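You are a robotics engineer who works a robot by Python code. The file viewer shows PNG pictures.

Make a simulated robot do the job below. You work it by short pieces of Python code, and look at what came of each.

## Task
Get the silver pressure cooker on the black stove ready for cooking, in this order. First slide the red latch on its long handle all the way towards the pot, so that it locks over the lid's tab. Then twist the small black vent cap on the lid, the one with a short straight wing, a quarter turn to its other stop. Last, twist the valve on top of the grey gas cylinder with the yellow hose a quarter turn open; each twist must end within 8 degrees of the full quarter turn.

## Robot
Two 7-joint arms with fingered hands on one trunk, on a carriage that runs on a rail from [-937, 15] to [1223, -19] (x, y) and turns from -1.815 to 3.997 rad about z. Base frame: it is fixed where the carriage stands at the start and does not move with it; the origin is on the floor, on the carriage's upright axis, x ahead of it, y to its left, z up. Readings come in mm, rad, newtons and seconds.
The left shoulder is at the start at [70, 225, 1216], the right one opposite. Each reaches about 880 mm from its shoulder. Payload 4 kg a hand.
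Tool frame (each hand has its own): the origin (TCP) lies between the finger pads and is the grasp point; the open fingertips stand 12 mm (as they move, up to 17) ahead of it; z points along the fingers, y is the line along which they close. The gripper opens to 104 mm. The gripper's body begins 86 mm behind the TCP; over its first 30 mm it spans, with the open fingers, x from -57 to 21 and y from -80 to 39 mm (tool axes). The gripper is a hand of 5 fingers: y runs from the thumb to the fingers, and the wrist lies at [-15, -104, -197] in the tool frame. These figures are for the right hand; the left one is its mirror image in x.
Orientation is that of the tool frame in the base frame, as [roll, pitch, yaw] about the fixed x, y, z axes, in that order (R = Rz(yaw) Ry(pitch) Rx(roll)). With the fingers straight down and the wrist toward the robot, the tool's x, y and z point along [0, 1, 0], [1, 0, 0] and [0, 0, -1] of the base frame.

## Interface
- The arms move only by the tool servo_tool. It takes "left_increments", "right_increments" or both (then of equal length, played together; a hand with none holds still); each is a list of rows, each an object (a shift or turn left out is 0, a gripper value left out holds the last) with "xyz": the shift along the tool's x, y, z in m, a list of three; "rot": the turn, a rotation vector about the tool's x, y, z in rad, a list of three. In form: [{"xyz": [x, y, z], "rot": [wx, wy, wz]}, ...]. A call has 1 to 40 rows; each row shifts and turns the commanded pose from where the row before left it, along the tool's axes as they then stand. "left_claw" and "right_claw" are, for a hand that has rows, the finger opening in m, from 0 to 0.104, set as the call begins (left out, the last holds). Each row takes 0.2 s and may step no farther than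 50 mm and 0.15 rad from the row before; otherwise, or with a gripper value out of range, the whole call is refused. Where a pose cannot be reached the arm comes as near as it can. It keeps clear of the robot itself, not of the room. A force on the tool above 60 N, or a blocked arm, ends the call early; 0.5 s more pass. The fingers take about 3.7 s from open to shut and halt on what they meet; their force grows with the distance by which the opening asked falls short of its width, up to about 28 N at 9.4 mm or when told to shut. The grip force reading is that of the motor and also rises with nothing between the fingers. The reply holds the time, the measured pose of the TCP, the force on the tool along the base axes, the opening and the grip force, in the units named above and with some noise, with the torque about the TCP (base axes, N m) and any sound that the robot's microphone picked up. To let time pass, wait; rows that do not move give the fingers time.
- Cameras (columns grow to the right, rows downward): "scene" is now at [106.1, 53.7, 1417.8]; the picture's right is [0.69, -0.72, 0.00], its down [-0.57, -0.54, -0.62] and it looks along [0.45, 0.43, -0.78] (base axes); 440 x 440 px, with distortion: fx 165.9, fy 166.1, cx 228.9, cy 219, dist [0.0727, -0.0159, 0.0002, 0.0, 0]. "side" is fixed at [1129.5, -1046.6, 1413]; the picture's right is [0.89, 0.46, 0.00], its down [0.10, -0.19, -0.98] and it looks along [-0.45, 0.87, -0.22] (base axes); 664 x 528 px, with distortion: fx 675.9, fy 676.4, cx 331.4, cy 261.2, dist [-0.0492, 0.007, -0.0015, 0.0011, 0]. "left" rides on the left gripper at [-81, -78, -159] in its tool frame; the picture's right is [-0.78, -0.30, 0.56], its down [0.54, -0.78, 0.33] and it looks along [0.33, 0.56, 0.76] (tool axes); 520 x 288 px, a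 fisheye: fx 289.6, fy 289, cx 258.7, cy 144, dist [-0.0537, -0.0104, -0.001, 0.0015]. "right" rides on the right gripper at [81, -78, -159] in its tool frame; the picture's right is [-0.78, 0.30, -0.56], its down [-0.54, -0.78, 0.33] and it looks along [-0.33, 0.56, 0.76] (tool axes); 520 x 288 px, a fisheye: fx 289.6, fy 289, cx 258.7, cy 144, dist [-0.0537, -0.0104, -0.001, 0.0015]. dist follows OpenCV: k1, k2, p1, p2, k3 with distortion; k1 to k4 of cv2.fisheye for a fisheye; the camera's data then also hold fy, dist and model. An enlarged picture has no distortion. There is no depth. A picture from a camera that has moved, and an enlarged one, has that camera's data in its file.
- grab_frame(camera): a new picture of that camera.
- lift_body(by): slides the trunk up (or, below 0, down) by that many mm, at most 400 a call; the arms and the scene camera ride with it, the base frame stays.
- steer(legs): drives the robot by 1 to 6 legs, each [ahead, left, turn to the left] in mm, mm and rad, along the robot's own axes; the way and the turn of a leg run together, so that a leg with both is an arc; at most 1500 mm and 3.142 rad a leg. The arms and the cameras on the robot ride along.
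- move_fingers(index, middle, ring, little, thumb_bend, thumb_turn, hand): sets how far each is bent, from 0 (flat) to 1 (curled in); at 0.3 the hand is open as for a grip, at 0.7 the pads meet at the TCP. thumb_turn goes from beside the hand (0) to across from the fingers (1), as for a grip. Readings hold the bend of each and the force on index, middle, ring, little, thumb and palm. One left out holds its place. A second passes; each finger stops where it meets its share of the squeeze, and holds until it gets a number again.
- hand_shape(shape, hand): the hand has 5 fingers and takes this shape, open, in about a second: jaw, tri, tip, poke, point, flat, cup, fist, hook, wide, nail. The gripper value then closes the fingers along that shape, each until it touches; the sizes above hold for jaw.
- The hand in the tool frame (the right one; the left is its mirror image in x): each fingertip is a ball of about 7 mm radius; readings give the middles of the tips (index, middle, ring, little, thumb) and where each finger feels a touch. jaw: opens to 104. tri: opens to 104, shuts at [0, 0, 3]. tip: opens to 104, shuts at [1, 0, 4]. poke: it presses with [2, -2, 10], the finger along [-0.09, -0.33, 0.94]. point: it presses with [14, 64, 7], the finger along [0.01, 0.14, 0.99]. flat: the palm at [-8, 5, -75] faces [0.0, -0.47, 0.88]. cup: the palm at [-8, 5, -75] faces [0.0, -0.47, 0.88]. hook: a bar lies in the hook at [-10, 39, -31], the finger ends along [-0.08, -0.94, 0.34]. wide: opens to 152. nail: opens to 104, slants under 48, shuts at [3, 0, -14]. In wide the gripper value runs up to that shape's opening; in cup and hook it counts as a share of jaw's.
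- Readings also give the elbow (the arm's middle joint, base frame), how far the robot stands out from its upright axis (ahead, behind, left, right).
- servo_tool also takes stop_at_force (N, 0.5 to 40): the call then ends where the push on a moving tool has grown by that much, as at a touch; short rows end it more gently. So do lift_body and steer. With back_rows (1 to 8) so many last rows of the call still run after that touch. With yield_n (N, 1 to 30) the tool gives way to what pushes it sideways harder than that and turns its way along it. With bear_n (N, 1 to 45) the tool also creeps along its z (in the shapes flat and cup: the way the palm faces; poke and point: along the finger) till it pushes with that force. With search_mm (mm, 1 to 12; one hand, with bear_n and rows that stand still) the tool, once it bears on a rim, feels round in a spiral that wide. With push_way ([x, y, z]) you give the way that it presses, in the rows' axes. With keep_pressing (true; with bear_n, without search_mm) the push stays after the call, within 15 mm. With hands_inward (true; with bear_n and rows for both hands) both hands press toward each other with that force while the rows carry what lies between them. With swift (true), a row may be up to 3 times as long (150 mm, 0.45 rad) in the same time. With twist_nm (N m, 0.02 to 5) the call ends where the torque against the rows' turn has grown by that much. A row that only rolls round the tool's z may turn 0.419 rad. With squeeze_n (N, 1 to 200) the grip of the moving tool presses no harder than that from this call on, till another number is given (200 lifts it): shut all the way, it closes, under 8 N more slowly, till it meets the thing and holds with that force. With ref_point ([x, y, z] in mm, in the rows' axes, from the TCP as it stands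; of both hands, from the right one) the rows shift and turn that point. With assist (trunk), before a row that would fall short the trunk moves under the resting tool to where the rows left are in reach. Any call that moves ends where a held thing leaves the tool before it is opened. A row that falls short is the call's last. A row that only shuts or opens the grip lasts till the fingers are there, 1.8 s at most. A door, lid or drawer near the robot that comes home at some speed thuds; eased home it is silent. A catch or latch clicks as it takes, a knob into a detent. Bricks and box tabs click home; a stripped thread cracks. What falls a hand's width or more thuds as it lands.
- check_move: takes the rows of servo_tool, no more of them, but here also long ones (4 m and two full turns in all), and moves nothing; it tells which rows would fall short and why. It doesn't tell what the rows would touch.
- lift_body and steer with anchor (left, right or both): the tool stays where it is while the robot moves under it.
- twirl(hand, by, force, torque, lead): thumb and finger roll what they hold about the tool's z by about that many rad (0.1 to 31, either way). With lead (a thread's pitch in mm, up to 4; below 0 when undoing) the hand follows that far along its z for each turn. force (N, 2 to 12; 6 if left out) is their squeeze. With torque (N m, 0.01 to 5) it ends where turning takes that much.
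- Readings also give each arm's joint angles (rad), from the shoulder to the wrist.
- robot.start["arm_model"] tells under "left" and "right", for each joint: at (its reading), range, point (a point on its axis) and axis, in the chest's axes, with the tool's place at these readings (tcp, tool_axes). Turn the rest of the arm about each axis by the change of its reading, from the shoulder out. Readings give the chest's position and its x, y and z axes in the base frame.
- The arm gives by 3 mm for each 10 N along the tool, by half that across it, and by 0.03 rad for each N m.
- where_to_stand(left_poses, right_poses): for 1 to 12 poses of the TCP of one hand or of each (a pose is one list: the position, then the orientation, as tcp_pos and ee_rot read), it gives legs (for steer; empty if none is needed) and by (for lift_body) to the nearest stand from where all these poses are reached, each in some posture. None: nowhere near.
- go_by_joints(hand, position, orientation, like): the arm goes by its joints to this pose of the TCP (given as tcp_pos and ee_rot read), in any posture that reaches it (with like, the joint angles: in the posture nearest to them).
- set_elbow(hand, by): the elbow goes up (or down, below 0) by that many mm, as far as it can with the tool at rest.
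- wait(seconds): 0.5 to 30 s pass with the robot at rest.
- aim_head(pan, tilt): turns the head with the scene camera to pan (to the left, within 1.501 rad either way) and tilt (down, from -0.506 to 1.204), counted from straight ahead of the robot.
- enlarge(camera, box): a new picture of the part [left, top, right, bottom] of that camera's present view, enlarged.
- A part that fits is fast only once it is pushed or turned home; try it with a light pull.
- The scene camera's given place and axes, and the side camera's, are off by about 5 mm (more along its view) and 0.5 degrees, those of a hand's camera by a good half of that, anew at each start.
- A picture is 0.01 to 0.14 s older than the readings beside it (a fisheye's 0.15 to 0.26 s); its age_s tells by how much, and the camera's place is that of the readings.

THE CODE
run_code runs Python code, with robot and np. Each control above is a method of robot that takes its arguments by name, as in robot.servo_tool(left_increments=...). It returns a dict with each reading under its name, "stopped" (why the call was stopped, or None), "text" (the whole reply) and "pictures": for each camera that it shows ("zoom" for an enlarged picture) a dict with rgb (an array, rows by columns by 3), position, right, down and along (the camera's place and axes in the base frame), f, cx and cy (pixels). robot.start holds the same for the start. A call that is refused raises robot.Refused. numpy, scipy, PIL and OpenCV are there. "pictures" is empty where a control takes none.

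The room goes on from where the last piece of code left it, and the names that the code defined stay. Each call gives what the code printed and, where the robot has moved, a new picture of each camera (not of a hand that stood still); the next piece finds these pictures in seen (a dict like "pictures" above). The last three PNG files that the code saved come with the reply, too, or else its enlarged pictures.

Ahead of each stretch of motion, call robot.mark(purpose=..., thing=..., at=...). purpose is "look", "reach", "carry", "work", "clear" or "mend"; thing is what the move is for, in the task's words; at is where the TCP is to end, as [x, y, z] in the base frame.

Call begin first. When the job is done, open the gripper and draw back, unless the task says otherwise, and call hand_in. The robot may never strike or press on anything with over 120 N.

Request:
begin()

```text
The code runs in /workdir/runs/start0.
time_s: 0.0
left_tcp_pos: [406.3, 474.0, 1252.6]
left_ee_rot: [3.142, 0.0, 1.571]
left_contact_force: [-0.1, -0.3, -1.1]
left_torque: [-0.01, -0.01, 0.0]
left_width: 103.9
left_finger_force: 0.1
left_shape: jaw
left_bend: [0.3, 0.3, 0.3, 0.3, 0.3, 0.97]
left_finger forces: [0.0, 0.0, 0.0, 0.1, 0.1, 0.0]
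left_fingertips: [[-5.9, 58.4, 2.8], [11.1, 59.2, 3.9], [28.1, 60.6, 0.0], [42.9, 56.3, -18.5], [0.1, -58.4, 2.4]]
left_joint angles: [0.017, 1.566, 0.777, 1.874, 1.611, -1.714, 0.302]
left_elbow: [85.5, 565.9, 1228.1]
right_tcp_pos: [504.2, 35.1, 1265.3]
right_ee_rot: [3.141, -0.001, 1.57]
right_contact_force: [-0.2, 0.6, 0.0]
right_torque: [0.02, 0.0, -0.02]
right_width: 103.8
right_finger_force: 0.0
right_shape: jaw
right_bend: [0.3, 0.3, 0.3, 0.3, 0.3, 0.97]
right_finger forces: [0.0, 0.0, 0.0, 0.0, 0.0, 0.0]
right_fingertips: [[5.7, 58.1, 3.3], [-10.8, 59.1, 4.5], [-28.6, 58.5, 0.2], [-43.0, 57.2, -19.3], [0.1, -58.9, 2.2]]
right_joint angles: [1.99, 0.227, -1.302, 1.646, -1.78, 1.799, -1.777]
right_elbow: [374.0, -282.3, 1358.3]
trunk travel left (down, up): [-711.0, 229.0]
robot x, y, heading: [0.6, 1.3, -0.002]
stands out: [1445.0, 1159.0, 625.0, 348.0]
chest position: [0.1, -0.5, 1215.6]
chest axes: [[1.0, 0.0, 0.0], [0.0, 1.0, 0.0], [0.0, 0.0, 1.0]]
head pan, tilt: [0.763, 0.901]
at 0 s; pictures: scene, right, left, side
```

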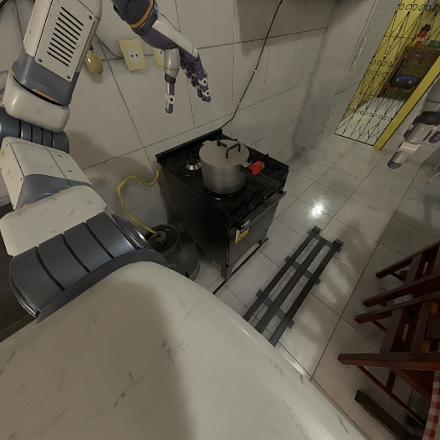

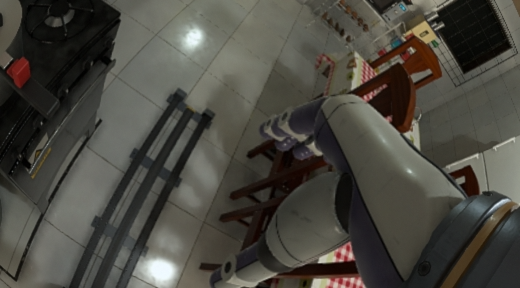

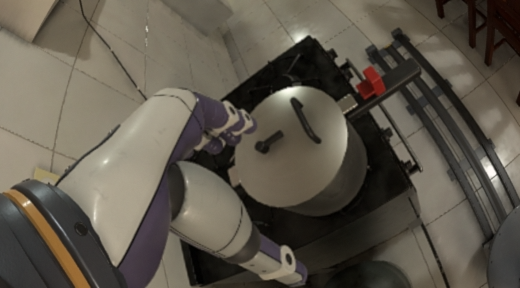

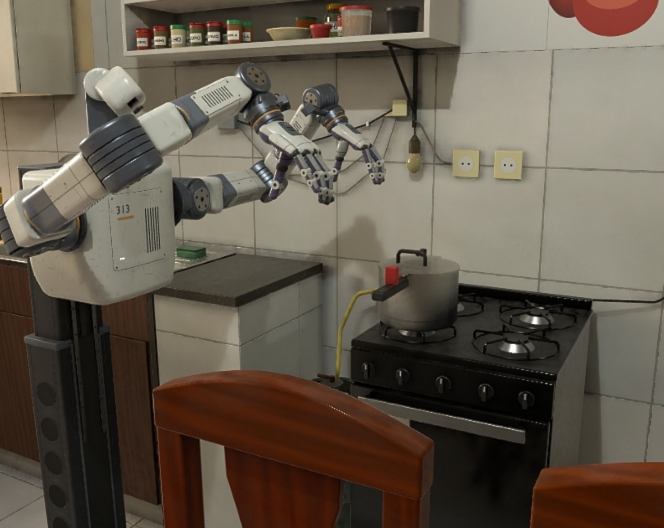

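```python
print(robot.start.keys())
for k,v in robot.start['pictures'].items():
    print(k,{a:b for a,b in v.items() if a!='rgb'})
print(robot.start['arm_model'])
z1=robot.enlarge(camera='scene',box=[190,125,280,215])
z2=robot.enlarge(camera='side',box=[360,230,480,350])
z3=robot.enlarge(camera='left',box=[220,40,440,230])
for z in (z1,z2,z3):
    print(z['text'])
    print({a:(b if a!='rgb' else b.shape) for a,b in z['pictures']['zoom'].items()})
```

```text
dict_keys(['stopped', 'text', 'time_s', 'left_tcp_pos', 'left_ee_rot', 'left_contact_force', 'left_torque', 'left_width', 'left_finger_force', 'left_shape', 'left_bend', 'left_finger forces', 'left_fingertips', 'left_joint angles', 'left_elbow', 'right_tcp_pos', 'right_ee_rot', 'right_contact_force', 'right_torque', 'right_width', 'right_finger_force', 'right_shape', 'right_bend', 'right_finger forces', 'right_fingertips', 'right_joint angles', 'right_elbow', 'trunk travel left (down, up)', 'robot x, y, heading', 'stands out', 'chest position', 'chest axes', 'head pan, tilt', 'pictures', 'arm_model'])
scene {'position': array([ 106.1,   53.7, 1417.8]), 'right': array([ 0.6912, -0.7227,  0.    ]), 'down': array([-0.5668, -0.542 , -0.6205]), 'along': array([ 0.4484,  0.4289, -0.7842]), 'f': 165.9, 'cx': 228.9, 'cy': 219.0, 'fy': 166.1, 'dist': array([ 0.0727, -0.0159,  0.0002,  0.    ,  0.    ]), 'model': 'radial', 'age_s': 0.044}
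right {'position': array([ 427.1,  114.2, 1423.9]), 'right': array([ 0.2954, -0.7768,  0.5562]), 'down': array([-0.7767, -0.5343, -0.3338]), 'along': array([ 0.5564, -0.3333, -0.7611]), 'f': 289.6, 'cx': 258.7, 'cy': 144.0, 'fy': 289.0, 'dist': array([-0.0537, -0.0104, -0.001 ,  0.0015]), 'model': 'fisheye', 'age_s': 0.181}
left {'position': array([ 327.5,  392.9, 1412.4]), 'right': array([-0.2974, -0.7761, -0.5561]), 'down': array([-0.7761,  0.5357, -0.3325]), 'along': array([ 0.556 ,  0.3327, -0.7617]), 'f': 289.6, 'cx': 258.7, 'cy': 144.0, 'fy': 289.0, 'dist': array([-0.0537, -0.0104, -0.001 ,  0.0015]), 'model': 'fisheye', 'age_s': 0.198}
side {'position': array([ 1129.5, -1046.6,  1413. ]), 'right': array([0.8878, 0.4601, 0.    ]), 'down': array([ 0.1005, -0.194 , -0.9758]), 'along': array([-0.449 ,  0.8664, -0.2185]), 'f': 675.9, 'cx': 331.4, 'cy': 261.2, 'fy': 676.4, 'dist': array([-0.0492,  0.007 , -0.0015,  0.0011,  0.    ]), 'model': 'radial', 'age_s': 0.028}
{'left': {'at': [0.01763, 1.56521, 0.7772, 1.87466, 1.61146, -1.71426, 0.30247], 'range': [[-1.15192, 2.96706], [-0.40143, 2.56563], [-2.56563, 2.56563], [0.03491, 2.51327], [-2.86234, 2.86234], [-2.00713, 2.00713], [-3.00197, 3.00197]], 'point': [[70.0, 155.0, 0.0], [70.0, 225.0, 0.0], [70.0, 327.0, -0.6], [84.0, 565.1, 12.4], [156.6, 553.9, 86.4], [302.0, 489.6, 235.0], [335.1, 489.6, 191.1]], 'axis': [[0.0, -1.0, 0.0], [0.9998, 0.0, 0.0177], [-0.0001, -1.0, 0.0057], [0.7138, -0.004, -0.7003], [-0.6682, 0.2955, -0.6828], [-0.2385, -0.9544, -0.1795], [-0.6019, 0.0002, 0.7986]], 'slides': [False, False, False, False, False, False, False], 'tcp': [406.5, 474.6, 37.8], 'tool_axes': [[0.0007, 1.0, 0.0002], [1.0, -0.0007, 0.0001], [0.0001, 0.0002, -1.0]]}, 'right': {'at': [1.98968, 0.22724, -1.30132, 1.64637,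 -1.78024, 1.79909, -1.77675], 'range': [[-1.15192, 2.96706], [-0.40143, 2.56563], [-2.56563, 2.56563], [0.03491, 2.51327], [-2.86234, 2.86234], [-2.00713, 2.00713], [-3.00197, 3.00197]], 'point': [[70.0, -155.0, 0.0], [70.0, -225.0, 0.0], [160.8, -248.0, 40.4], [374.4, -282.8, 141.4], [394.6, -188.3, 180.6], [399.5, 19.2, 246.0], [432.6, 19.2, 202.1]], 'axis': [[0.0, -1.0, 0.0], [0.4067, 0.0, -0.9136], [0.8901, -0.2253, 0.3962], [-0.4468, -0.2594, 0.8562], [0.0227, 0.9534, 0.3007], [-0.7819, 0.2043, -0.5889], [0.6017, 0.0002, -0.7988]], 'slides': [False, False, False, False, False, False, False], 'tcp': [503.9, 34.2, 48.7], 'tool_axes': [[-0.0003, 1.0, 0.0001], [1.0, 0.0003, -0.0002], [-0.0002, 0.0001, -1.0]]}}
4.92 times; it has an f, cx and cy of its own
{'position': array([ 106.1,   53.7, 1417.8]), 'right': array([ 0.6912, -0.7227,  0.    ]), 'down': array([-0.5668, -0.542 , -0.6205]), 'along': array([ 0.4484,  0.4289, -0.7842]), 'f': 815.4, 'cx': 190.2, 'cy': 455.8, 'age_s': 0.044, 'rgb': (440, 440, 3)}
4.36 times; it has an f, cx and cy of its own
{'position': array([ 1129.5, -1046.6,  1413. ]), 'right': array([0.8878, 0.4601, 0.    ]), 'down': array([ 0.1005, -0.194 , -0.9758]), 'along': array([-0.449 ,  0.8664, -0.2185]), 'f': 2943.7, 'cx': -54.8, 'cy': 135.7, 'age_s': 0.028, 'rgb': (524, 664, 3)}
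1.90 times; it has an f, cx and cy of its own
{'position': array([ 327.5,  392.9, 1412.4]), 'right': array([-0.2974, -0.7761, -0.5561]), 'down': array([-0.7761,  0.5357, -0.3325]), 'along': array([ 0.556 ,  0.3327, -0.7617]), 'f': 550.5, 'cx': 77.9, 'cy': 284.3, 'age_s': 0.198, 'rgb': (520, 520, 3)}
at 0 s; pictures: 002_zoom.png, 003_zoom.png, 004_zoom.png
```

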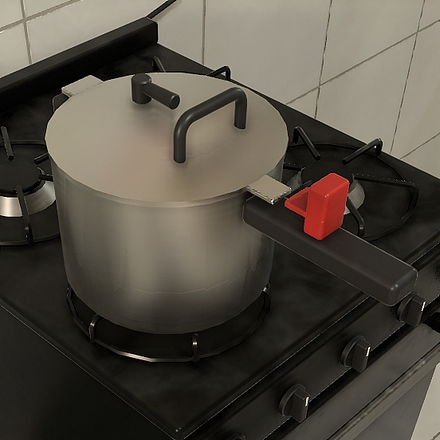

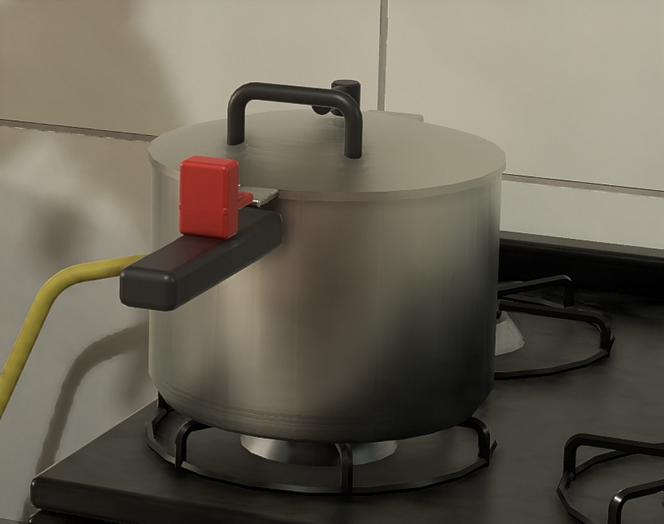

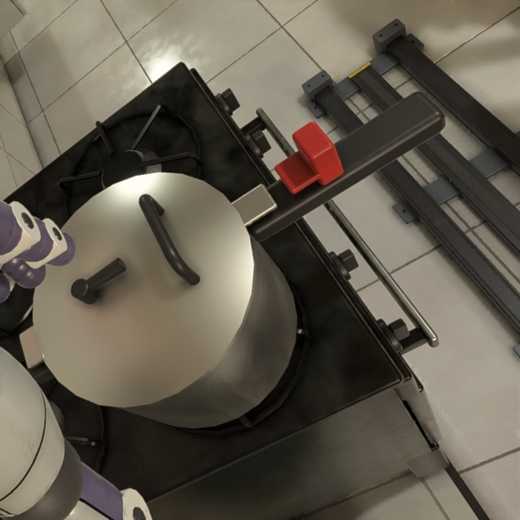

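```python
Z={}
def zoom(name,cam,box):
    r=robot.enlarge(camera=cam,box=box)
    Z[name]=r['pictures']['zoom']
    return Z[name]
Z['s0']=z1['pictures']['zoom'];Z['d0']=z2['pictures']['zoom'];Z['l0']=z3['pictures']['zoom']
zoom('l_latch','left',[325,45,425,135])
zoom('l_cap','left',[235,105,305,175])
zoom('s_gas','scene',[120,195,200,275])
for k in Z: print(k,{a:(b if a!='rgb' else b.shape) for a,b in Z[k].items() if a in('f','cx','cy','rgb')})
```

```text
s0 {'f': 815.4, 'cx': 190.2, 'cy': 455.8, 'rgb': (440, 440, 3)}
d0 {'f': 2943.7, 'cx': -54.8, 'cy': 135.7, 'rgb': (524, 664, 3)}
l0 {'f': 550.5, 'cx': 77.9, 'cy': 284.3, 'rgb': (520, 520, 3)}
l_latch {'f': 1102.6, 'cx': -258.1, 'cy': 509.3, 'rgb': (520, 520, 3)}
l_cap {'f': 1939.8, 'cx': 182.0, 'cy': 287.4, 'rgb': (520, 520, 3)}
s_gas {'f': 920.9, 'cx': 593.4, 'cy': 132.4, 'rgb': (440, 440, 3)}
at 0 s; pictures: 005_zoom.png, 006_zoom.png, 007_zoom.png
```

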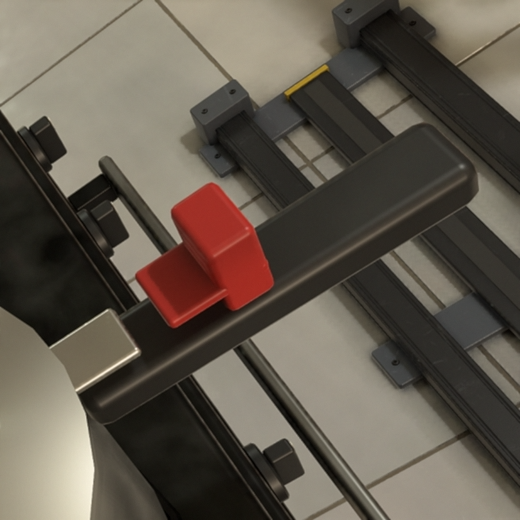

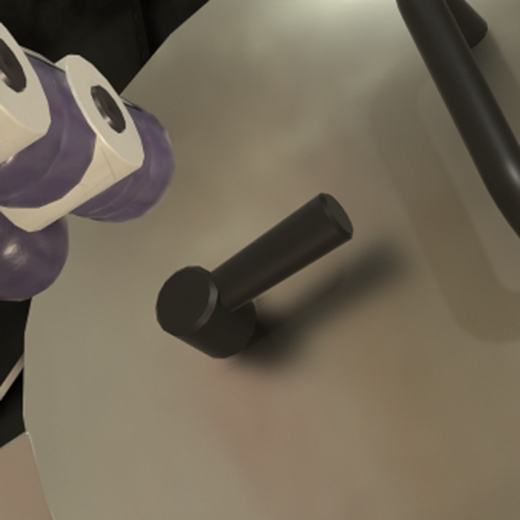

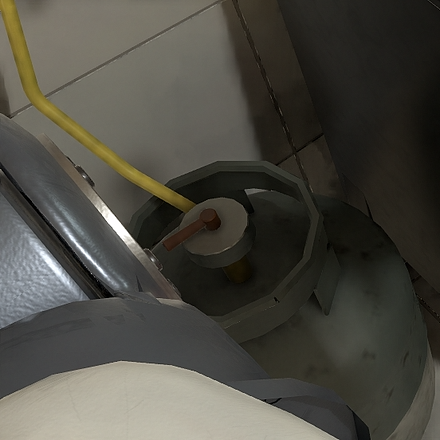

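```python
zoom('s_cap','scene',[205,130,245,170])
zoom('s_latch','scene',[235,150,280,195])
zoom('d_gas','side',[295,345,375,425])
for k in Z: print(k,{a:(b if a!='rgb' else b.shape) for a,b in Z[k].items() if a in('f','cx','cy','rgb')})
```

```text
s0 {'f': 815.4, 'cx': 190.2, 'cy': 455.8, 'rgb': (440, 440, 3)}
d0 {'f': 2943.7, 'cx': -54.8, 'cy': 135.7, 'rgb': (524, 664, 3)}
l0 {'f': 550.5, 'cx': 77.9, 'cy': 284.3, 'rgb': (520, 520, 3)}
l_latch {'f': 1102.6, 'cx': -258.1, 'cy': 509.3, 'rgb': (520, 520, 3)}
l_cap {'f': 1939.8, 'cx': 182.0, 'cy': 287.4, 'rgb': (520, 520, 3)}
s_gas {'f': 920.9, 'cx': 593.4, 'cy': 132.4, 'rgb': (440, 440, 3)}
s_cap {'f': 1840.0, 'cx': 262.9, 'cy': 973.2, 'rgb': (440, 440, 3)}
s_latch {'f': 1633.8, 'cx': -59.4, 'cy': 672.7, 'rgb': (440, 440, 3)}
d_gas {'f': 4392.6, 'cx': 309.0, 'cy': -544.9, 'rgb': (524, 664, 3)}
at 0 s; pictures: 008_zoom.png, 009_zoom.png, 010_zoom.png
```

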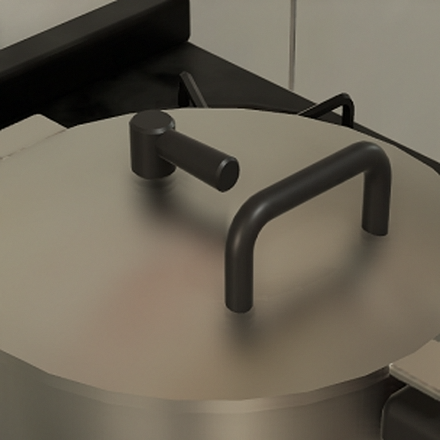

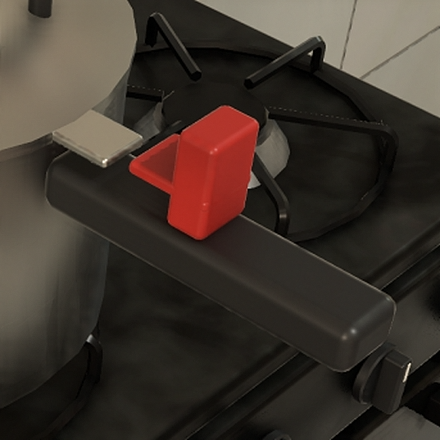

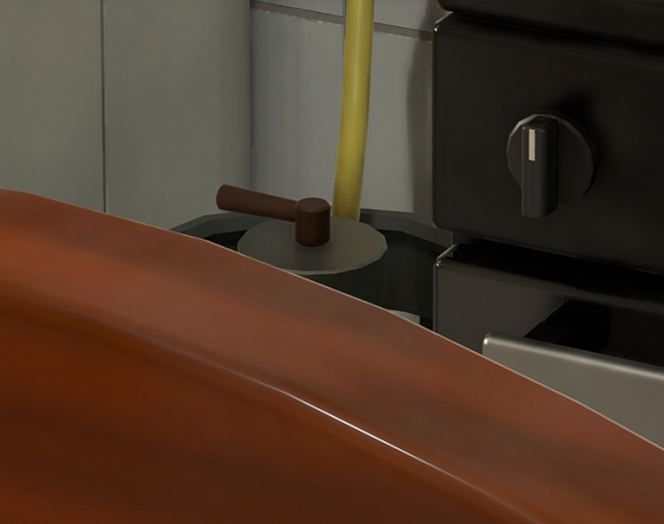

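```python
zoom('d_latch','side',[365,255,425,310])
zoom('d_cap','side',[390,235,450,285])
zoom('r_latch','right',[0,30,90,130])
for k in Z: print(k,{a:(b if a!='rgb' else b.shape) for a,b in Z[k].items() if a in('f','cx','cy','rgb')})
```

```text
s0 {'f': 815.4, 'cx': 190.2, 'cy': 455.8, 'rgb': (440, 440, 3)}
d0 {'f': 2943.7, 'cx': -54.8, 'cy': 135.7, 'rgb': (524, 664, 3)}
l0 {'f': 550.5, 'cx': 77.9, 'cy': 284.3, 'rgb': (520, 520, 3)}
l_latch {'f': 1102.6, 'cx': -258.1, 'cy': 509.3, 'rgb': (520, 520, 3)}
l_cap {'f': 1939.8, 'cx': 182.0, 'cy': 287.4, 'rgb': (520, 520, 3)}
s_gas {'f': 920.9, 'cx': 593.4, 'cy': 132.4, 'rgb': (440, 440, 3)}
s_cap {'f': 1840.0, 'cx': 262.9, 'cy': 973.2, 'rgb': (440, 440, 3)}
s_latch {'f': 1633.8, 'cx': -59.4, 'cy': 672.7, 'rgb': (440, 440, 3)}
d_gas {'f': 4392.6, 'cx': 309.0, 'cy': -544.9, 'rgb': (524, 664, 3)}
d_latch {'f': 6431.3, 'cx': -273.6, 'cy': 59.0, 'rgb': (524, 664, 3)}
d_cap {'f': 7067.9, 'cx': -595.3, 'cy': 274.0, 'rgb': (524, 664, 3)}
r_latch {'f': 563.5, 'cx': 901.3, 'cy': 474.7, 'rgb': (520, 520, 3)}
at 0 s; pictures: 011_zoom.png, 012_zoom.png, 013_zoom.png
```

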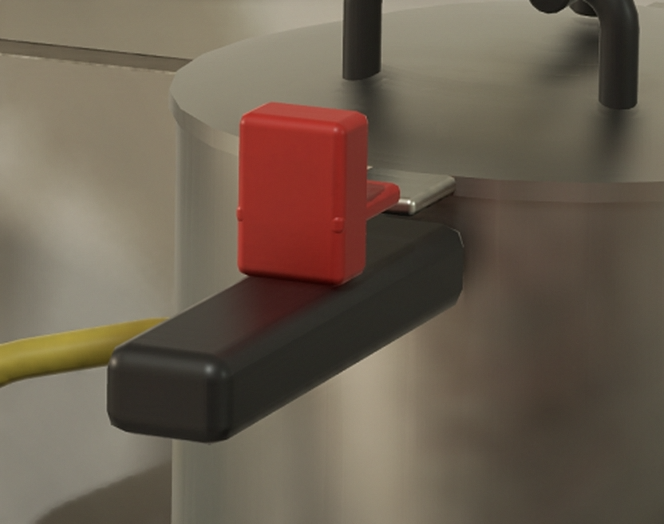

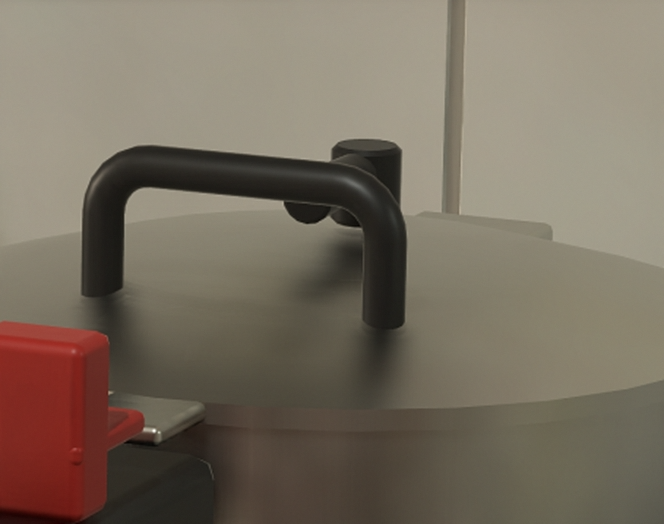

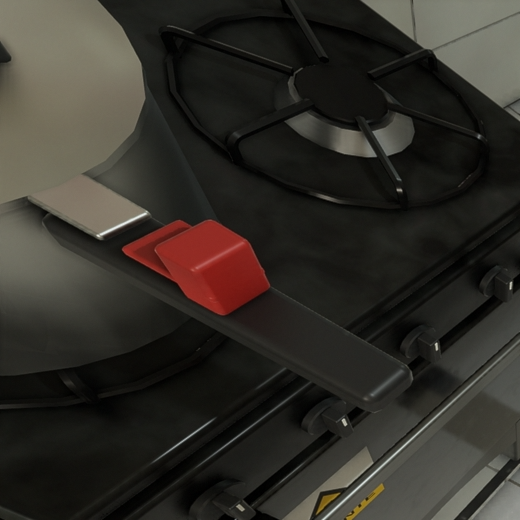

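```python
import cv2
from scipy.spatial.transform import Rotation as Rot
np.set_printoptions(precision=3,suppress=True,linewidth=160)
def ray(p,uv):
    fy=p.get('fy',p['f'])
    K=np.array([[p['f'],0,p['cx']],[0,fy,p['cy']],[0,0,1.]])
    if p.get('model')=='fisheye':
        x,y=cv2.fisheye.undistortPoints(np.array([[uv]],float),K,np.array(p['dist'],float)).ravel()
    elif p.get('model')=='radial':
        x,y=cv2.undistortPoints(np.array([[uv]],float),K,np.array(p['dist'],float)).ravel()
    else:
        x=(uv[0]-p['cx'])/p['f'];y=(uv[1]-p['cy'])/fy
    d=np.array(p['along'])+x*np.array(p['right'])+y*np.array(p['down'])
    return np.array(p['position'],float),d/np.linalg.norm(d)
def proj(p,X):
    X=np.atleast_2d(X)-np.array(p['position'])
    c=np.stack([X@p['right'],X@p['down'],X@p['along']],1)
    fy=p.get('fy',p['f'])
    K=np.array([[p['f'],0,p['cx']],[0,fy,p['cy']],[0,0,1.]])
    if p.get('model')=='fisheye':
        return cv2.fisheye.projectPoints(c[None].astype(float),np.zeros(3),np.zeros(3),K,np.array(p['dist'],float))[0][0]
    if p.get('model')=='radial':
        return cv2.projectPoints(c.astype(float),np.zeros(3),np.zeros(3),K,np.array(p['dist'],float))[0][:,0]
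    return np.stack([p['cx']+p['f']*c[:,0]/c[:,2],p['cy']+fy*c[:,1]/c[:,2]],1)
def tri(obs,verbose=True,name=''):
    A=np.zeros((3,3));b=np.zeros(3);rs=[]
    for n,uv in obs:
        o,d=ray(Z[n] if isinstance(n,str) else n,uv);rs.append((o,d))
    X=None
    for it in range(3):
        A=np.zeros((3,3));b=np.zeros(3)
        for o,d in rs:
            w=1 if X is None else 1/(np.linalg.norm(X-o)**2)
            M=(np.eye(3)-np.outer(d,d))*w;A+=M;b+=M@o
        X=np.linalg.solve(A,b)
    if verbose: print(name,X.round(1),[round(float(np.linalg.norm(np.cross(X-o,d))),1) for o,d in rs])
    return X
def onz(n,uv,z):
    o,d=ray(Z[n] if isinstance(n,str) else n,uv);return o+d*(z-o[2])/d[2]
OBS={
'captop':[('l_cap',(184,300)),('s_cap',(152,121)),('d_cap',(366,145))],
'wingend':[('l_cap',(337,216)),('s_cap',(229,175)),('d_cap',(307,201))],
'hbaseL':[('s_cap',(238,305)),('d_cap',(102,291)),('l0',(193,278))],
'hbaseR':[('s_cap',(375,229)),('d_cap',(384,323)),('l0',(158,210))],
'latchtop':[('l_latch',(211,219)),('s_latch',(219,129)),('d_latch',(304,113)),('r_latch',(203,245))],
'tabL':[('l_latch',(139,352)),('s_latch',(104,160)),('r_latch',(100,235))],
'tabR':[('l_latch',(109,309)),('s_latch',(143,139)),('r_latch',(149,213)),('d_latch',(413,203))],
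'hend':[('l_latch',(448,147)),('s_latch',(368,315)),('d_latch',(168,356)),('r_latch',(387,381))],
'gastop':[('s_gas',(209,215)),('d_gas',(313,203))],
'gaswing':[('s_gas',(166,245)),('d_gas',(221,197))],
}
P={k:tri(v,name=k) for k,v in OBS.items()}
```

```text
captop [ 565.3  540.2 1079.9] [2.1, 6.8, 8.7]
wingend [ 565.1  501.3 1073.7] [2.0, 6.1, 8.9]
hbaseL [ 530.4  461.5 1055.6] [7.4, 8.1, 2.6]
hbaseR [ 601.   460.3 1055.8] [6.8, 8.1, 2.6]
latchtop [ 563.3  342.3 1071. ] [1.9, 5.0, 5.6, 0.5]
tabL [ 552.1  384.6 1043.5] [1.4, 5.6, 1.3]
tabR [ 575.6  384.6 1041.6] [2.2, 5.1, 0.5, 6.1]
hend [ 561.9  265.6 1029.1] [2.1, 4.8, 5.3, 0.6]
gastop [213.2 722.  595.4] [0.5, 2.1]
gaswing [162.3 726.5 588.8] [0.0, 0.2]
at 0 s; pictures: none, as the robot has not moved
```

```python
from PIL import Image, ImageDraw
def Rof(rpy): return Rot.from_euler('xyz',rpy).as_matrix()
def tips(r,h):
    R=Rof(r[h+'_ee_rot']);return np.array(r[h+'_tcp_pos'])+np.array(r[h+'_fingertips'])@R.T
def overlay(p,pts,rad=7,fn=None,scale=1):
    im=Image.fromarray(p['rgb']).convert('RGB')
    if scale!=1: im=im.resize((im.width*scale,im.height*scale),Image.BICUBIC)
    dr=ImageDraw.Draw(im)
    for X in pts:
        u,v=(proj(p,X)[0]+0.5)*scale-0.5;rr=scale*rad*p['f']/((X-p['position'])@p['along'])
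        dr.ellipse([u-rr,v-rr,u+rr,v+rr],outline=(0,255,0));dr.point([u,v],fill=(255,0,0))
    if fn: im.save(fn)
    return im
S=robot.start
zoom('d_lh','side',[315,135,405,205]);zoom('d_rh','side',[260,155,350,225]);zoom('s_lh','scene',[155,65,220,130])
overlay(Z['d_lh'],tips(S,'left'),fn='a.png');overlay(Z['d_rh'],tips(S,'right'),fn='b.png');overlay(Z['s_lh'],tips(S,'left'),fn='c.png',scale=2)
print(proj(Z['d_lh'],tips(S,'left')),proj(Z['d_rh'],tips(S,'right')),proj(Z['s_lh'],tips(S,'left')))
```

```text
[[443.9   324.368]
 [466.626 323.298]
 [490.844 307.42 ]
 [497.347 248.291]
 [138.04  305.963]] [[513.894 297.916]
 [486.226 310.481]
 [449.391 300.834]
 [415.465 225.392]
 [ 99.565 270.523]] [[372.545 237.139]
 [346.498 229.6  ]
 [321.012 207.996]
 [283.901 148.844]
 [123.677 314.555]]
at 0 s; pictures: a.png, b.png, c.png
```

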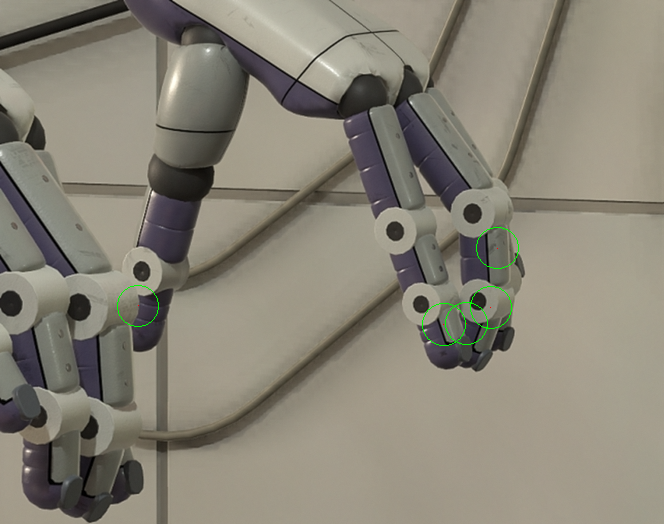

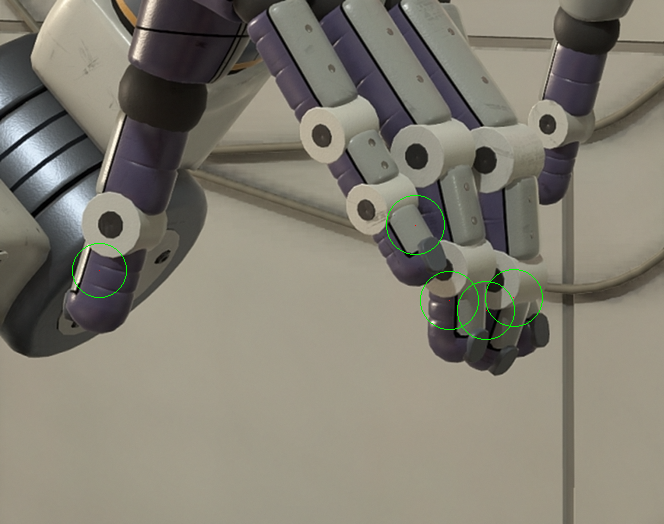

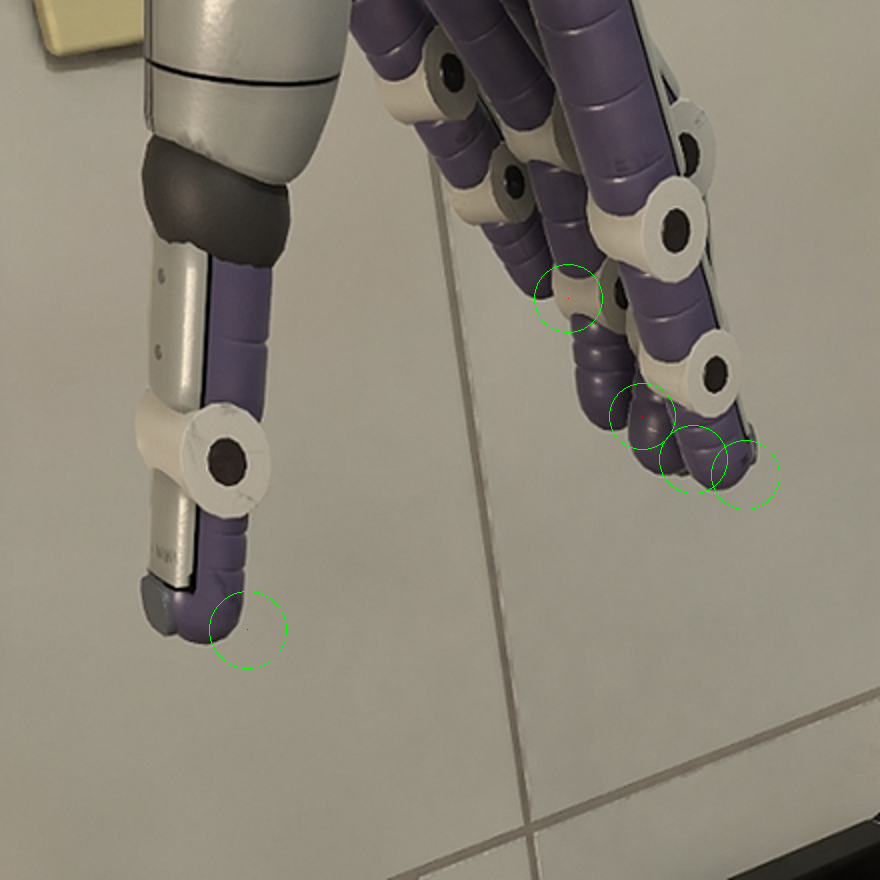

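```python
zoom('l_f','left',[195,85,275,165]);zoom('l_t','left',[245,228,315,288]);zoom('r_f','right',[245,95,325,175])
overlay(Z['l_f'],tips(S,'left'),fn='a.png');overlay(Z['l_t'],tips(S,'left'),fn='b.png');overlay(Z['r_f'],tips(S,'right'),fn='c.png')
print(proj(Z['l_f'],tips(S,'left')),proj(Z['l_t'],tips(S,'left')),proj(Z['r_f'],tips(S,'right')))
```

```text
[[ 344.634  287.027]
 [ 246.201  359.41 ]
 [ 126.749  411.762]
 [ -54.716  454.67 ]
 [ 652.705 1302.532]] [[  26.187 -668.251]
 [ -77.046 -592.338]
 [-202.325 -537.433]
 [-392.641 -492.432]
 [ 349.285  396.784]] [[ 144.975  222.907]
 [ 241.873  292.893]
 [ 366.213  360.399]
 [ 557.994  380.752]
 [-173.172 1257.279]]
at 0 s; pictures: a.png, b.png, c.png
```

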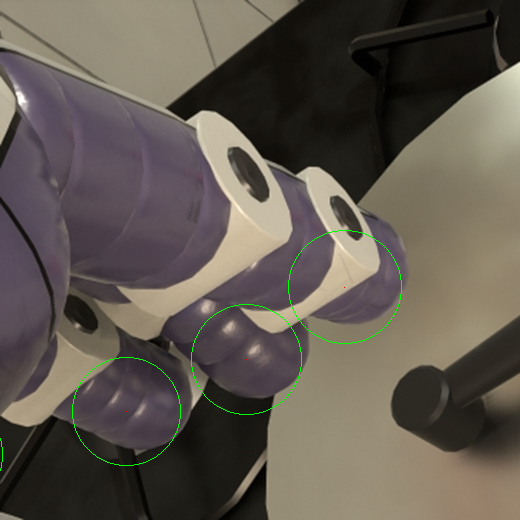

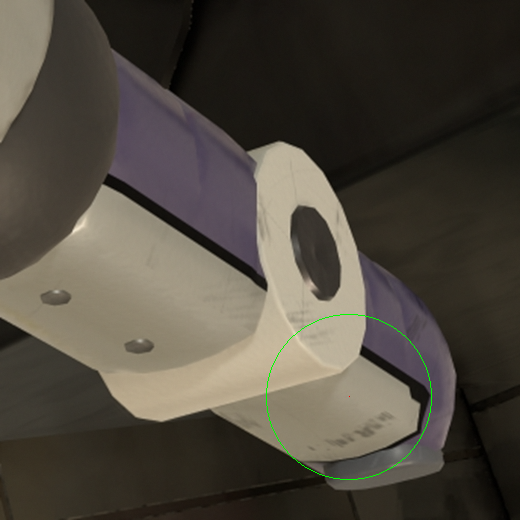

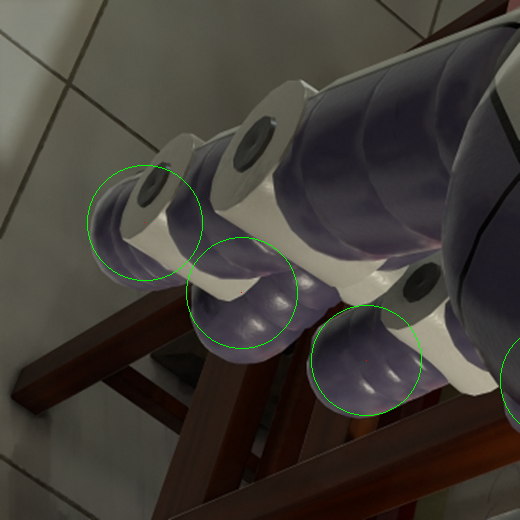

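```python
from scipy.optimize import least_squares
CAMS=['s','d','l','r']
def camof(n): return n[0]
def corr(p,x):
    # x: 3 shift (camera axes), 3 rotvec (camera axes)
    Rm=np.stack([p['right'],p['down'],p['along']],1)
    R2=Rm@Rot.from_rotvec(x[3:]).as_matrix()
    q=dict(p);q['position']=np.array(p['position'])+Rm@x[:3];q['right'],q['down'],q['along']=R2.T
    return q
tl,tr=tips(S,'left'),tips(S,'right')
KN=[('d_lh',(142,333),tl[4]),('d_lh',(446,349),tl[0]),('d_rh',(101,305),tr[4]),('d_rh',(416,258),tr[3]),('d_rh',(452,335),tr[2]),
('s_lh',(102.5,302.5),tl[4]),('s_lh',(359,228),tl[0]),('s_lh',(332.5,221),tl[1]),('s_lh',(305,198.5),tl[2]),
('l_f',(352,267),tl[0]),('l_f',(254,343),tl[1]),('l_f',(137,396),tl[2]),('l_t',(373,383),tl[4]),
('r_f',(146,232),tr[0]),('r_f',(245,307),tr[1]),('r_f',(363,364),tr[2])]
def bundle(OBS,KN,P0=None,verbose=True):
    names=list(OBS)
    x0=np.concatenate([np.zeros(24)]+[tri(OBS[k],False) for k in names])
    def res(x):
        C={c:x[6*i:6*i+6] for i,c in enumerate(CAMS)}
        cache={}
        def g(n):
            if n not in cache: cache[n]=corr(Z[n],C[camof(n)])
            return cache[n]
        r=[]
        for c in CAMS:
            s=1 if c in 'sd' else 0.55
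            r+=list(C[c]/(s*np.array([4,4,7,.007,.007,.007])))
        for n,uv,X in KN:
            p=g(n);dep=(X-p['position'])@p['along']
            r+=list((proj(p,X)[0]-uv)*dep/p['f']/1.2)
        for i,k in enumerate(names):
            X=x[24+3*i:27+3*i]
            for n,uv in OBS[k]:
                p=g(n);dep=(X-p['position'])@p['along']
                r+=list((proj(p,X)[0]-uv)*dep/p['f']/1.0)
        return np.array(r)
    s=least_squares(res,x0,loss='soft_l1',x_scale='jac')
    C={c:s.x[6*i:6*i+6] for i,c in enumerate(CAMS)}
    P={k:s.x[24+3*i:27+3*i] for i,k in enumerate(names)}
    cov=np.linalg.inv(s.jac.T@s.jac);sd=np.sqrt(np.diag(cov))
    if verbose:
        for c in CAMS: print(c,C[c][:3],np.degrees(C[c][3:]))
        for i,k in enumerate(names):
            e=[]
            for n,uv in OBS[k]:
                o,d=ray(corr(Z[n],C[camof(n)]),uv);e.append(round(float(np.linalg.norm(np.cross(P[k]-o,d))),1))
            print(k,P[k].round(1),sd[24+3*i:27+3*i].round(1),e)
    return C,P
C,P=bundle(OBS,KN)
def cz(n): return corr(Z[n],C[camof(n)])
def tri2(obs,name=''): return tri([(cz(n),uv) for n,uv in obs],True,name)
```

```text
s [ 2.522 -1.861 10.118] [ 0.194  0.444 -0.296]
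d [ 0.464 -3.697 -1.649] [ 0.175 -0.064  0.194]
l [-1.317  1.555  0.608] [-0.084  0.061 -0.057]
r [-0.179 -0.88  -1.717] [ 0.011 -0.019 -0.028]
captop [ 566.   540.9 1079.4] [1.2 1.4 1.3] [0.2, 0.1, 0.2]
wingend [ 565.8  501.9 1073.3] [1.2 1.3 1.3] [0.2, 0.4, 0.2]
hbaseL [ 530.2  462.  1055.6] [1.2 1.4 1.4] [0.7, 0.2, 0.9]
hbaseR [ 600.5  460.7 1055.7] [1.3 1.5 1.4] [0.4, 0.5, 1.2]
latchtop [ 562.8  343.  1072.6] [1.1 1.2 1.3] [0.3, 0.4, 0.7, 0.2]
tabL [ 552.5  385.4 1043.9] [1.4 1.4 1.8] [0.7, 0.3, 0.3]
tabR [ 574.9  385.1 1043.3] [1.2 1.3 1.3] [0.3, 0.8, 0.3, 0.0]
hend [ 561.4  266.4 1031.4] [1.1 1.3 1.3] [0.6, 0.3, 0.3, 0.3]
gastop [224.2 696.6 618.3] [2.7 4.4 4. ] [0.8, 0.7]
gaswing [174.4 699.1 612.2] [2.9 4.7 4.2] [1.0, 0.8]
at 0 s; pictures: none, as the robot has not moved
```

```python
tri2([('l_latch',(173,322)),('s_latch',(130,167)),('r_latch',(123,250))],'tongueL')
tri2([('l_latch',(138,275)),('s_latch',(175,135)),('r_latch',(180,221)),('d_latch',(398,188))],'tongueR')
tri2([('l_latch',(236,309)),('s_latch',(169,221)),('r_latch',(188,296))],'base L front')
tri2([('l_latch',(272,287)),('s_latch',(200,239)),('r_latch',(224,315)),('d_latch',(240,272))],'base L back')
tri2([('l_latch',(248,231)),('s_latch',(211,151)),('r_latch',(193,268)),('d_latch',(243,118))],'top L back')
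tri2([('l_latch',(212,186)),('s_latch',(255,123)),('r_latch',(246,242)),('d_latch',(343,126))],'top R back')
tri2([('l_latch',(211,256)),('s_latch',(182,136)),('r_latch',(157,249))],'top L front')
tri2([('s_cap',(305,178)),('d_cap',(245,172)),('l0',(162,240))],'lid handle mid')
# lid rim
rim=np.array([onz(cz('l0'),uv,1044) for uv in [(33,315),(60,228),(100,190),(150,173),(200,182),(252,260),(245,315),(210,368),(150,402),(90,402),(50,368)]])
A=np.c_[2*rim[:,:2],np.ones(len(rim))];s=np.linalg.lstsq(A,(rim[:,:2]**2).sum(1),rcond=None)[0];print('lid',s[:2],np.sqrt(s[2]+s[0]**2+s[1]**2))
Z['sF']=S['pictures']['scene'];Z['dF']=S['pictures']['side'];Z['lF']=S['pictures']['left'];Z['rF']=S['pictures']['right']
tri2([('l0',(405,378)),('d0',(33,483))],'stove front-left')
tri2([('l0',(183,64)),('dF',(553,375))],'stove front-right')
for n in ('sF','dF','lF'):
    Image.fromarray(Z[n]['rgb']).resize((Z[n]['rgb'].shape[1]*2,Z[n]['rgb'].shape[0]*2),Image.BICUBIC).save(n+'.png')
```

```text
tongueL [ 549.8  370.8 1050.6] [0.5, 1.0, 0.5]
tongueR [ 575.9  370.6 1050.6] [0.3, 0.4, 0.3, 0.7]
base L front [ 549.6  350.3 1035.7] [0.1, 0.4, 0.2]
base L back [ 550.5  336.2 1033.8] [0.3, 0.8, 0.3, 0.6]
top L back [ 550.7  337.  1071.9] [0.1, 0.3, 0.1, 0.8]
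top R back [ 575.2  336.1 1071.4] [0.4, 0.6, 0.2, 1.5]
top L front [ 550.5  350.4 1072.1] [0.1, 0.5, 0.3]
lid handle mid [ 556.6  462.5 1086.4] [5.8, 7.6, 2.3]
lid [566.76  511.614] 101.07932613955525
stove front-left [443.7 377.  867. ] [0.2, 1.4]
stove front-right [926.9 373.  866.3] [0.0, 0.1]
at 0 s; pictures: sF.png, dF.png, lF.png
```

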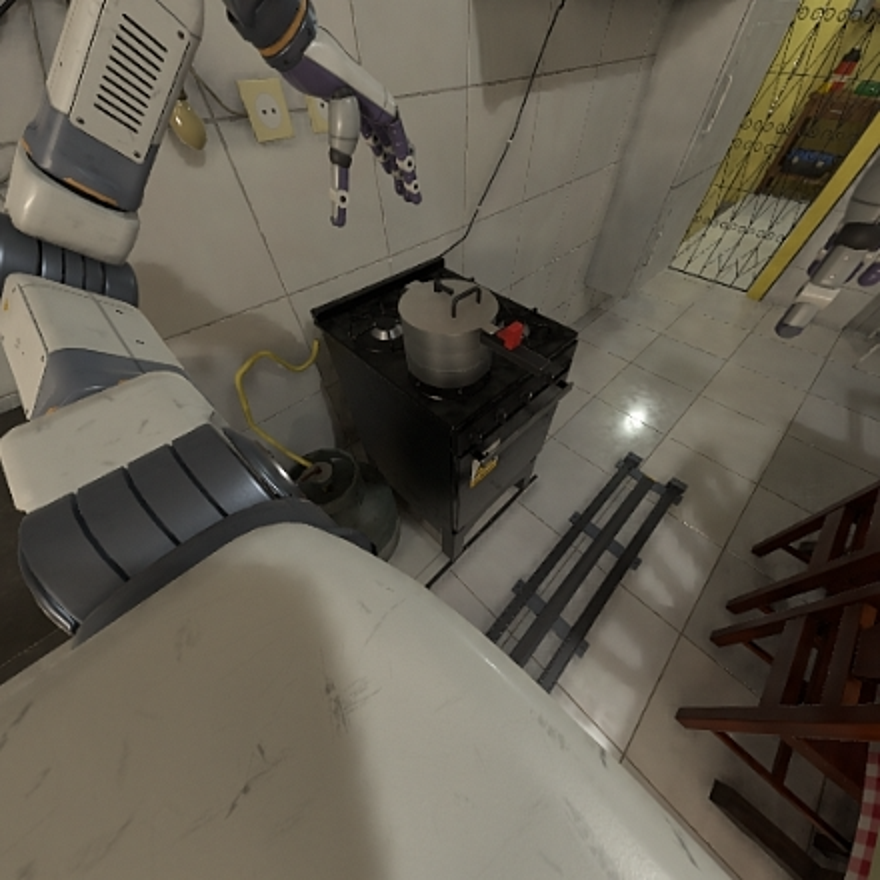

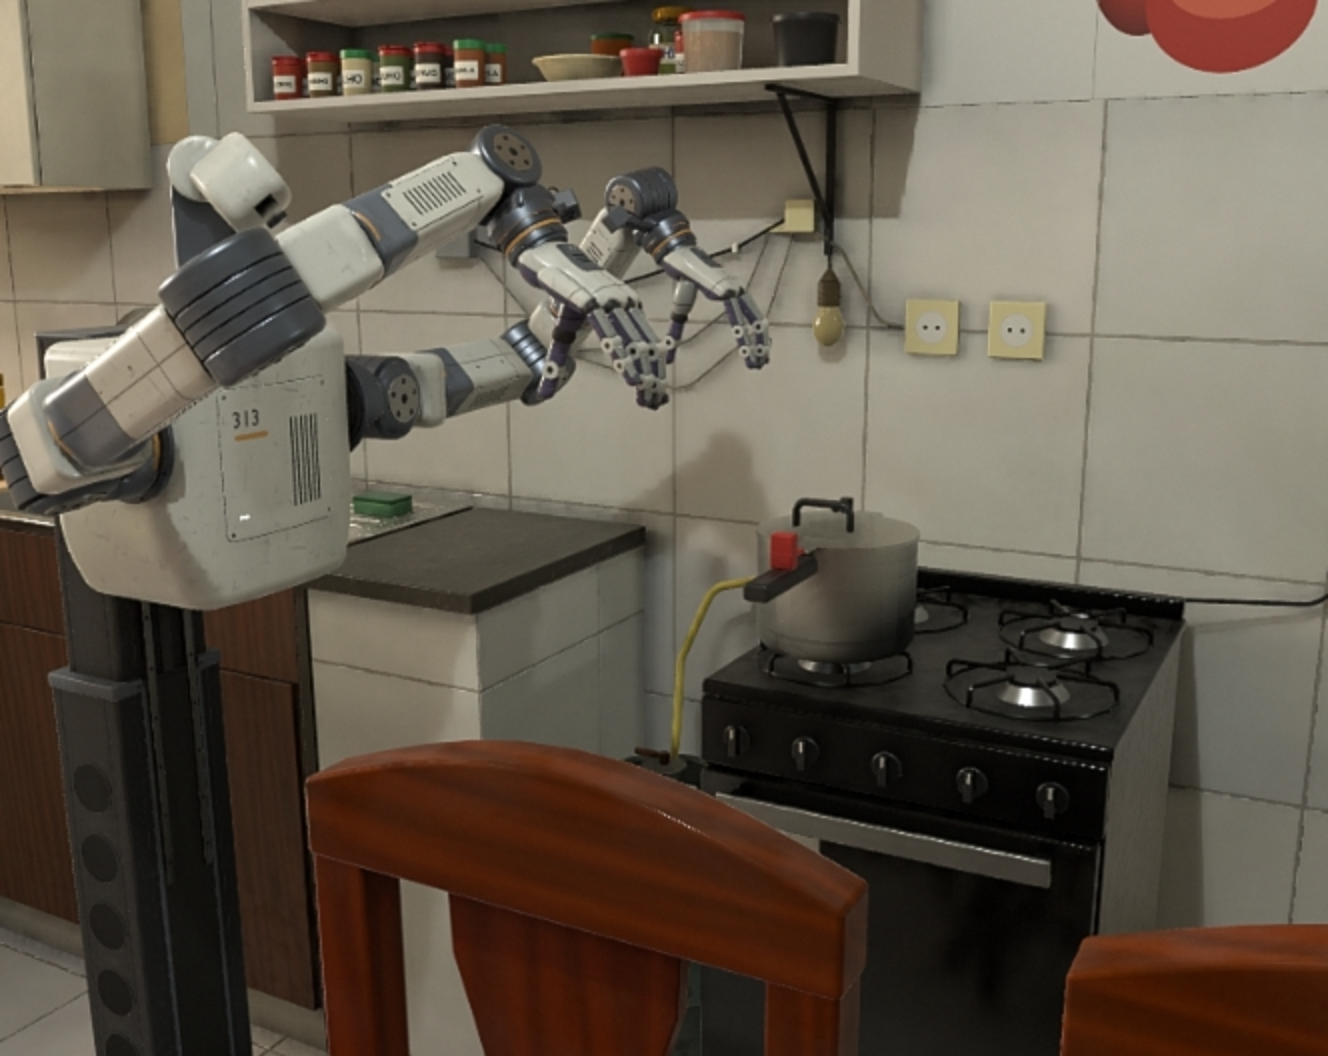

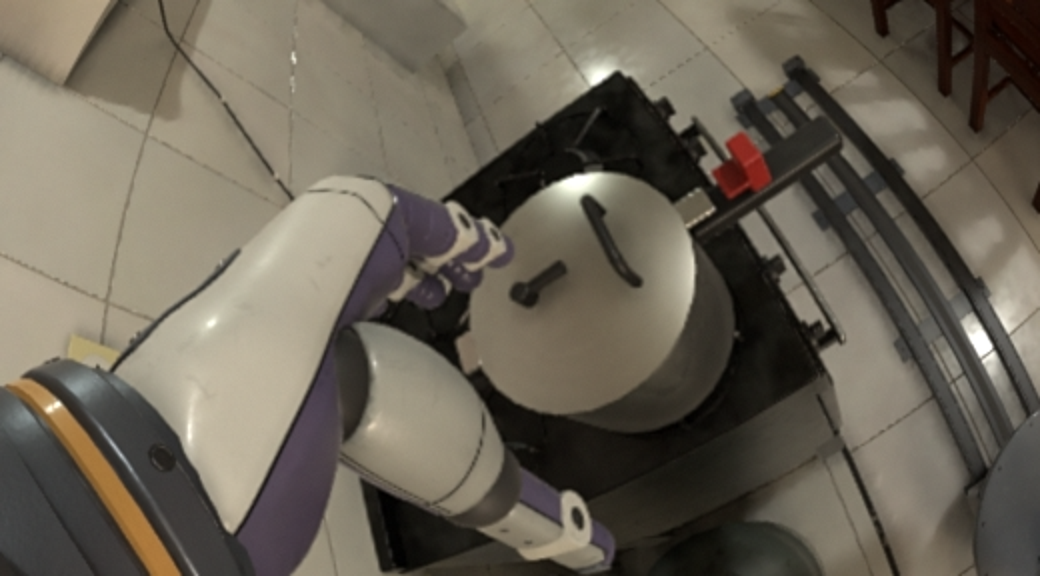

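```python
d=cz('dF');s=cz('sF')
tri2([('sF',(221,129)),('dF',(592,300))],'stove back right top')
print('stove back-left',onz(s,(156,156),895))
for z in (880,900,920,940):
    print(z,onz(d,(236,298.5),z),onz(d,(322.5,262.5),z))
tri2([('sF',(133,55)),('dF',(465.5,163.5))],'socket')
tri2([('sF',(95,65)),('dF',(414,163))],'bulb')
tri2([('sF',(118.5,189)),('dF',(340.5,327))],'hose')
tri2([('sF',(131,176)),('dF',(359,293))],'hose')
print('chair feet',onz(s,(339,357),0),onz(s,(356,318),0),onz(s,(376,275),0),onz(s,(356,395),0))
AM=S['arm_model']
def fk(h,q,chestp,chestR=np.eye(3)):
    m=AM[h];R=np.eye(3);t=np.zeros(3);pts=[]
    for i in range(7):
        a=np.array(m['axis'][i]);p=np.array(m['point'][i])
        pts.append(R@p+t)
        Ri=Rot.from_rotvec(a/np.linalg.norm(a)*(q[i]-m['at'][i])).as_matrix()
        t=t+R@(p-Ri@p);R=R@Ri
    tcp=R@np.array(m['tcp'])+t;Rt=R@np.array(m['tool_axes']).T
    return chestp+chestR@tcp,chestR@Rt,chestp+np.array(pts)@chestR.T
print(fk('left',S['left_joint angles'],np.array(S['chest position'])))
def Rdown(psi): # tool y heading psi (rad) in base, z down
    y=np.array([np.cos(psi),np.sin(psi),0]);z=np.array([0,0,-1.]);return np.stack([np.cross(y,z),y,z],1)
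def rows_between(poses):
    out=[]
    for (p0,R0),(p1,R1) in zip(poses[:-1],poses[1:]):
        out.append({'xyz':(R0.T@(np.array(p1)-p0)/1000).tolist(),'rot':Rot.from_matrix(R0.T@R1).as_rotvec().tolist()})
    return out
p0=np.array(S['left_tcp_pos']);R0=Rof(S['left_ee_rot'])
def arc(hub,p,R,ang,n):
    out=[]
    for a in np.linspace(0,ang,n+1)[1:]:
        Q=Rot.from_rotvec([0,0,a]).as_matrix();out.append((hub+Q@(p-hub),Q@R))
    return out
hub=np.array([566,541,1075.])
for sg in (1,-1):
    ps=[(p0,R0),(np.array([563,341,1110.]),Rdown(0)),(np.array([563,341,1063.]),Rdown(0)),(np.array([563,371,1063.]),Rdown(0)),(np.array([563,371,1130.]),Rdown(0)),(np.array([566,513,1130.]),Rdown(0)),(np.array([566,513,1076.]),Rdown(0))]
    ps+=arc(hub,*ps[-1],sg*np.pi/2*1.1,6)
    print(robot.check_move(left_increments=rows_between(ps))['text'])
```

```text
stove back right top [939.3 913.1 896. ] [1.0, 2.4]
stove back-left [455.035 930.122 895.   ]
880 [ -8.597 531.425 880.   ] [ -10.625 1077.721  880.   ]
900 [ 33.822 472.631 900.   ] [ 31.869 998.579 900.   ]
920 [ 76.241 413.837 920.   ] [ 74.364 919.438 920.   ]
940 [118.66  355.043 940.   ] [116.858 840.296 940.   ]
socket [ 536.5  988.1 1264.4] [0.5, 2.2]
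bulb [ 377.7  962.5 1256.4] [0.8, 4.0]
hose [200.8 927.6 789.6] [21.4, 95.9]
hose [272.2 847.1 892.8] [8.8, 44.3]
chair feet [ 612.75  -451.365    0.   ] [ 914.39  -456.424    0.   ] [1357.325 -465.598    0.   ] [ 513.506 -580.382    0.   ]
(array([ 406.744,  474.328, 1253.392]), array([[ 0.   ,  1.   , -0.   ],
       [ 1.   , -0.   ,  0.001],
       [ 0.001, -0.   , -1.   ]]), array([[  70.1  ,  154.5  , 1215.6  ],
       [  70.1  ,  224.5  , 1215.6  ],
       [  70.098,  326.5  , 1215.081],
       [  84.106,  564.59 , 1228.257],
       [ 156.773,  553.401, 1302.193],
       [ 302.327,  489.123, 1450.651],
       [ 335.407,  489.172, 1406.737]]))
every row is in reach
left fingertips at the last pose, as now bent (base frame): [[591.0, 604.0, 1074.0], [574.0, 603.0, 1073.0], [557.0, 601.0, 1077.0], [543.0, 596.0, 1096.0], [603.0, 488.0, 1075.0]]
every row is in reach
left fingertips at the last pose, as now bent (base frame): [[524.0, 490.0, 1074.0], [540.0, 486.0, 1073.0], [557.0, 483.0, 1077.0], [572.0, 483.0, 1096.0], [548.0, 605.0, 1075.0]]
at 0 s; pictures: scene, side
```

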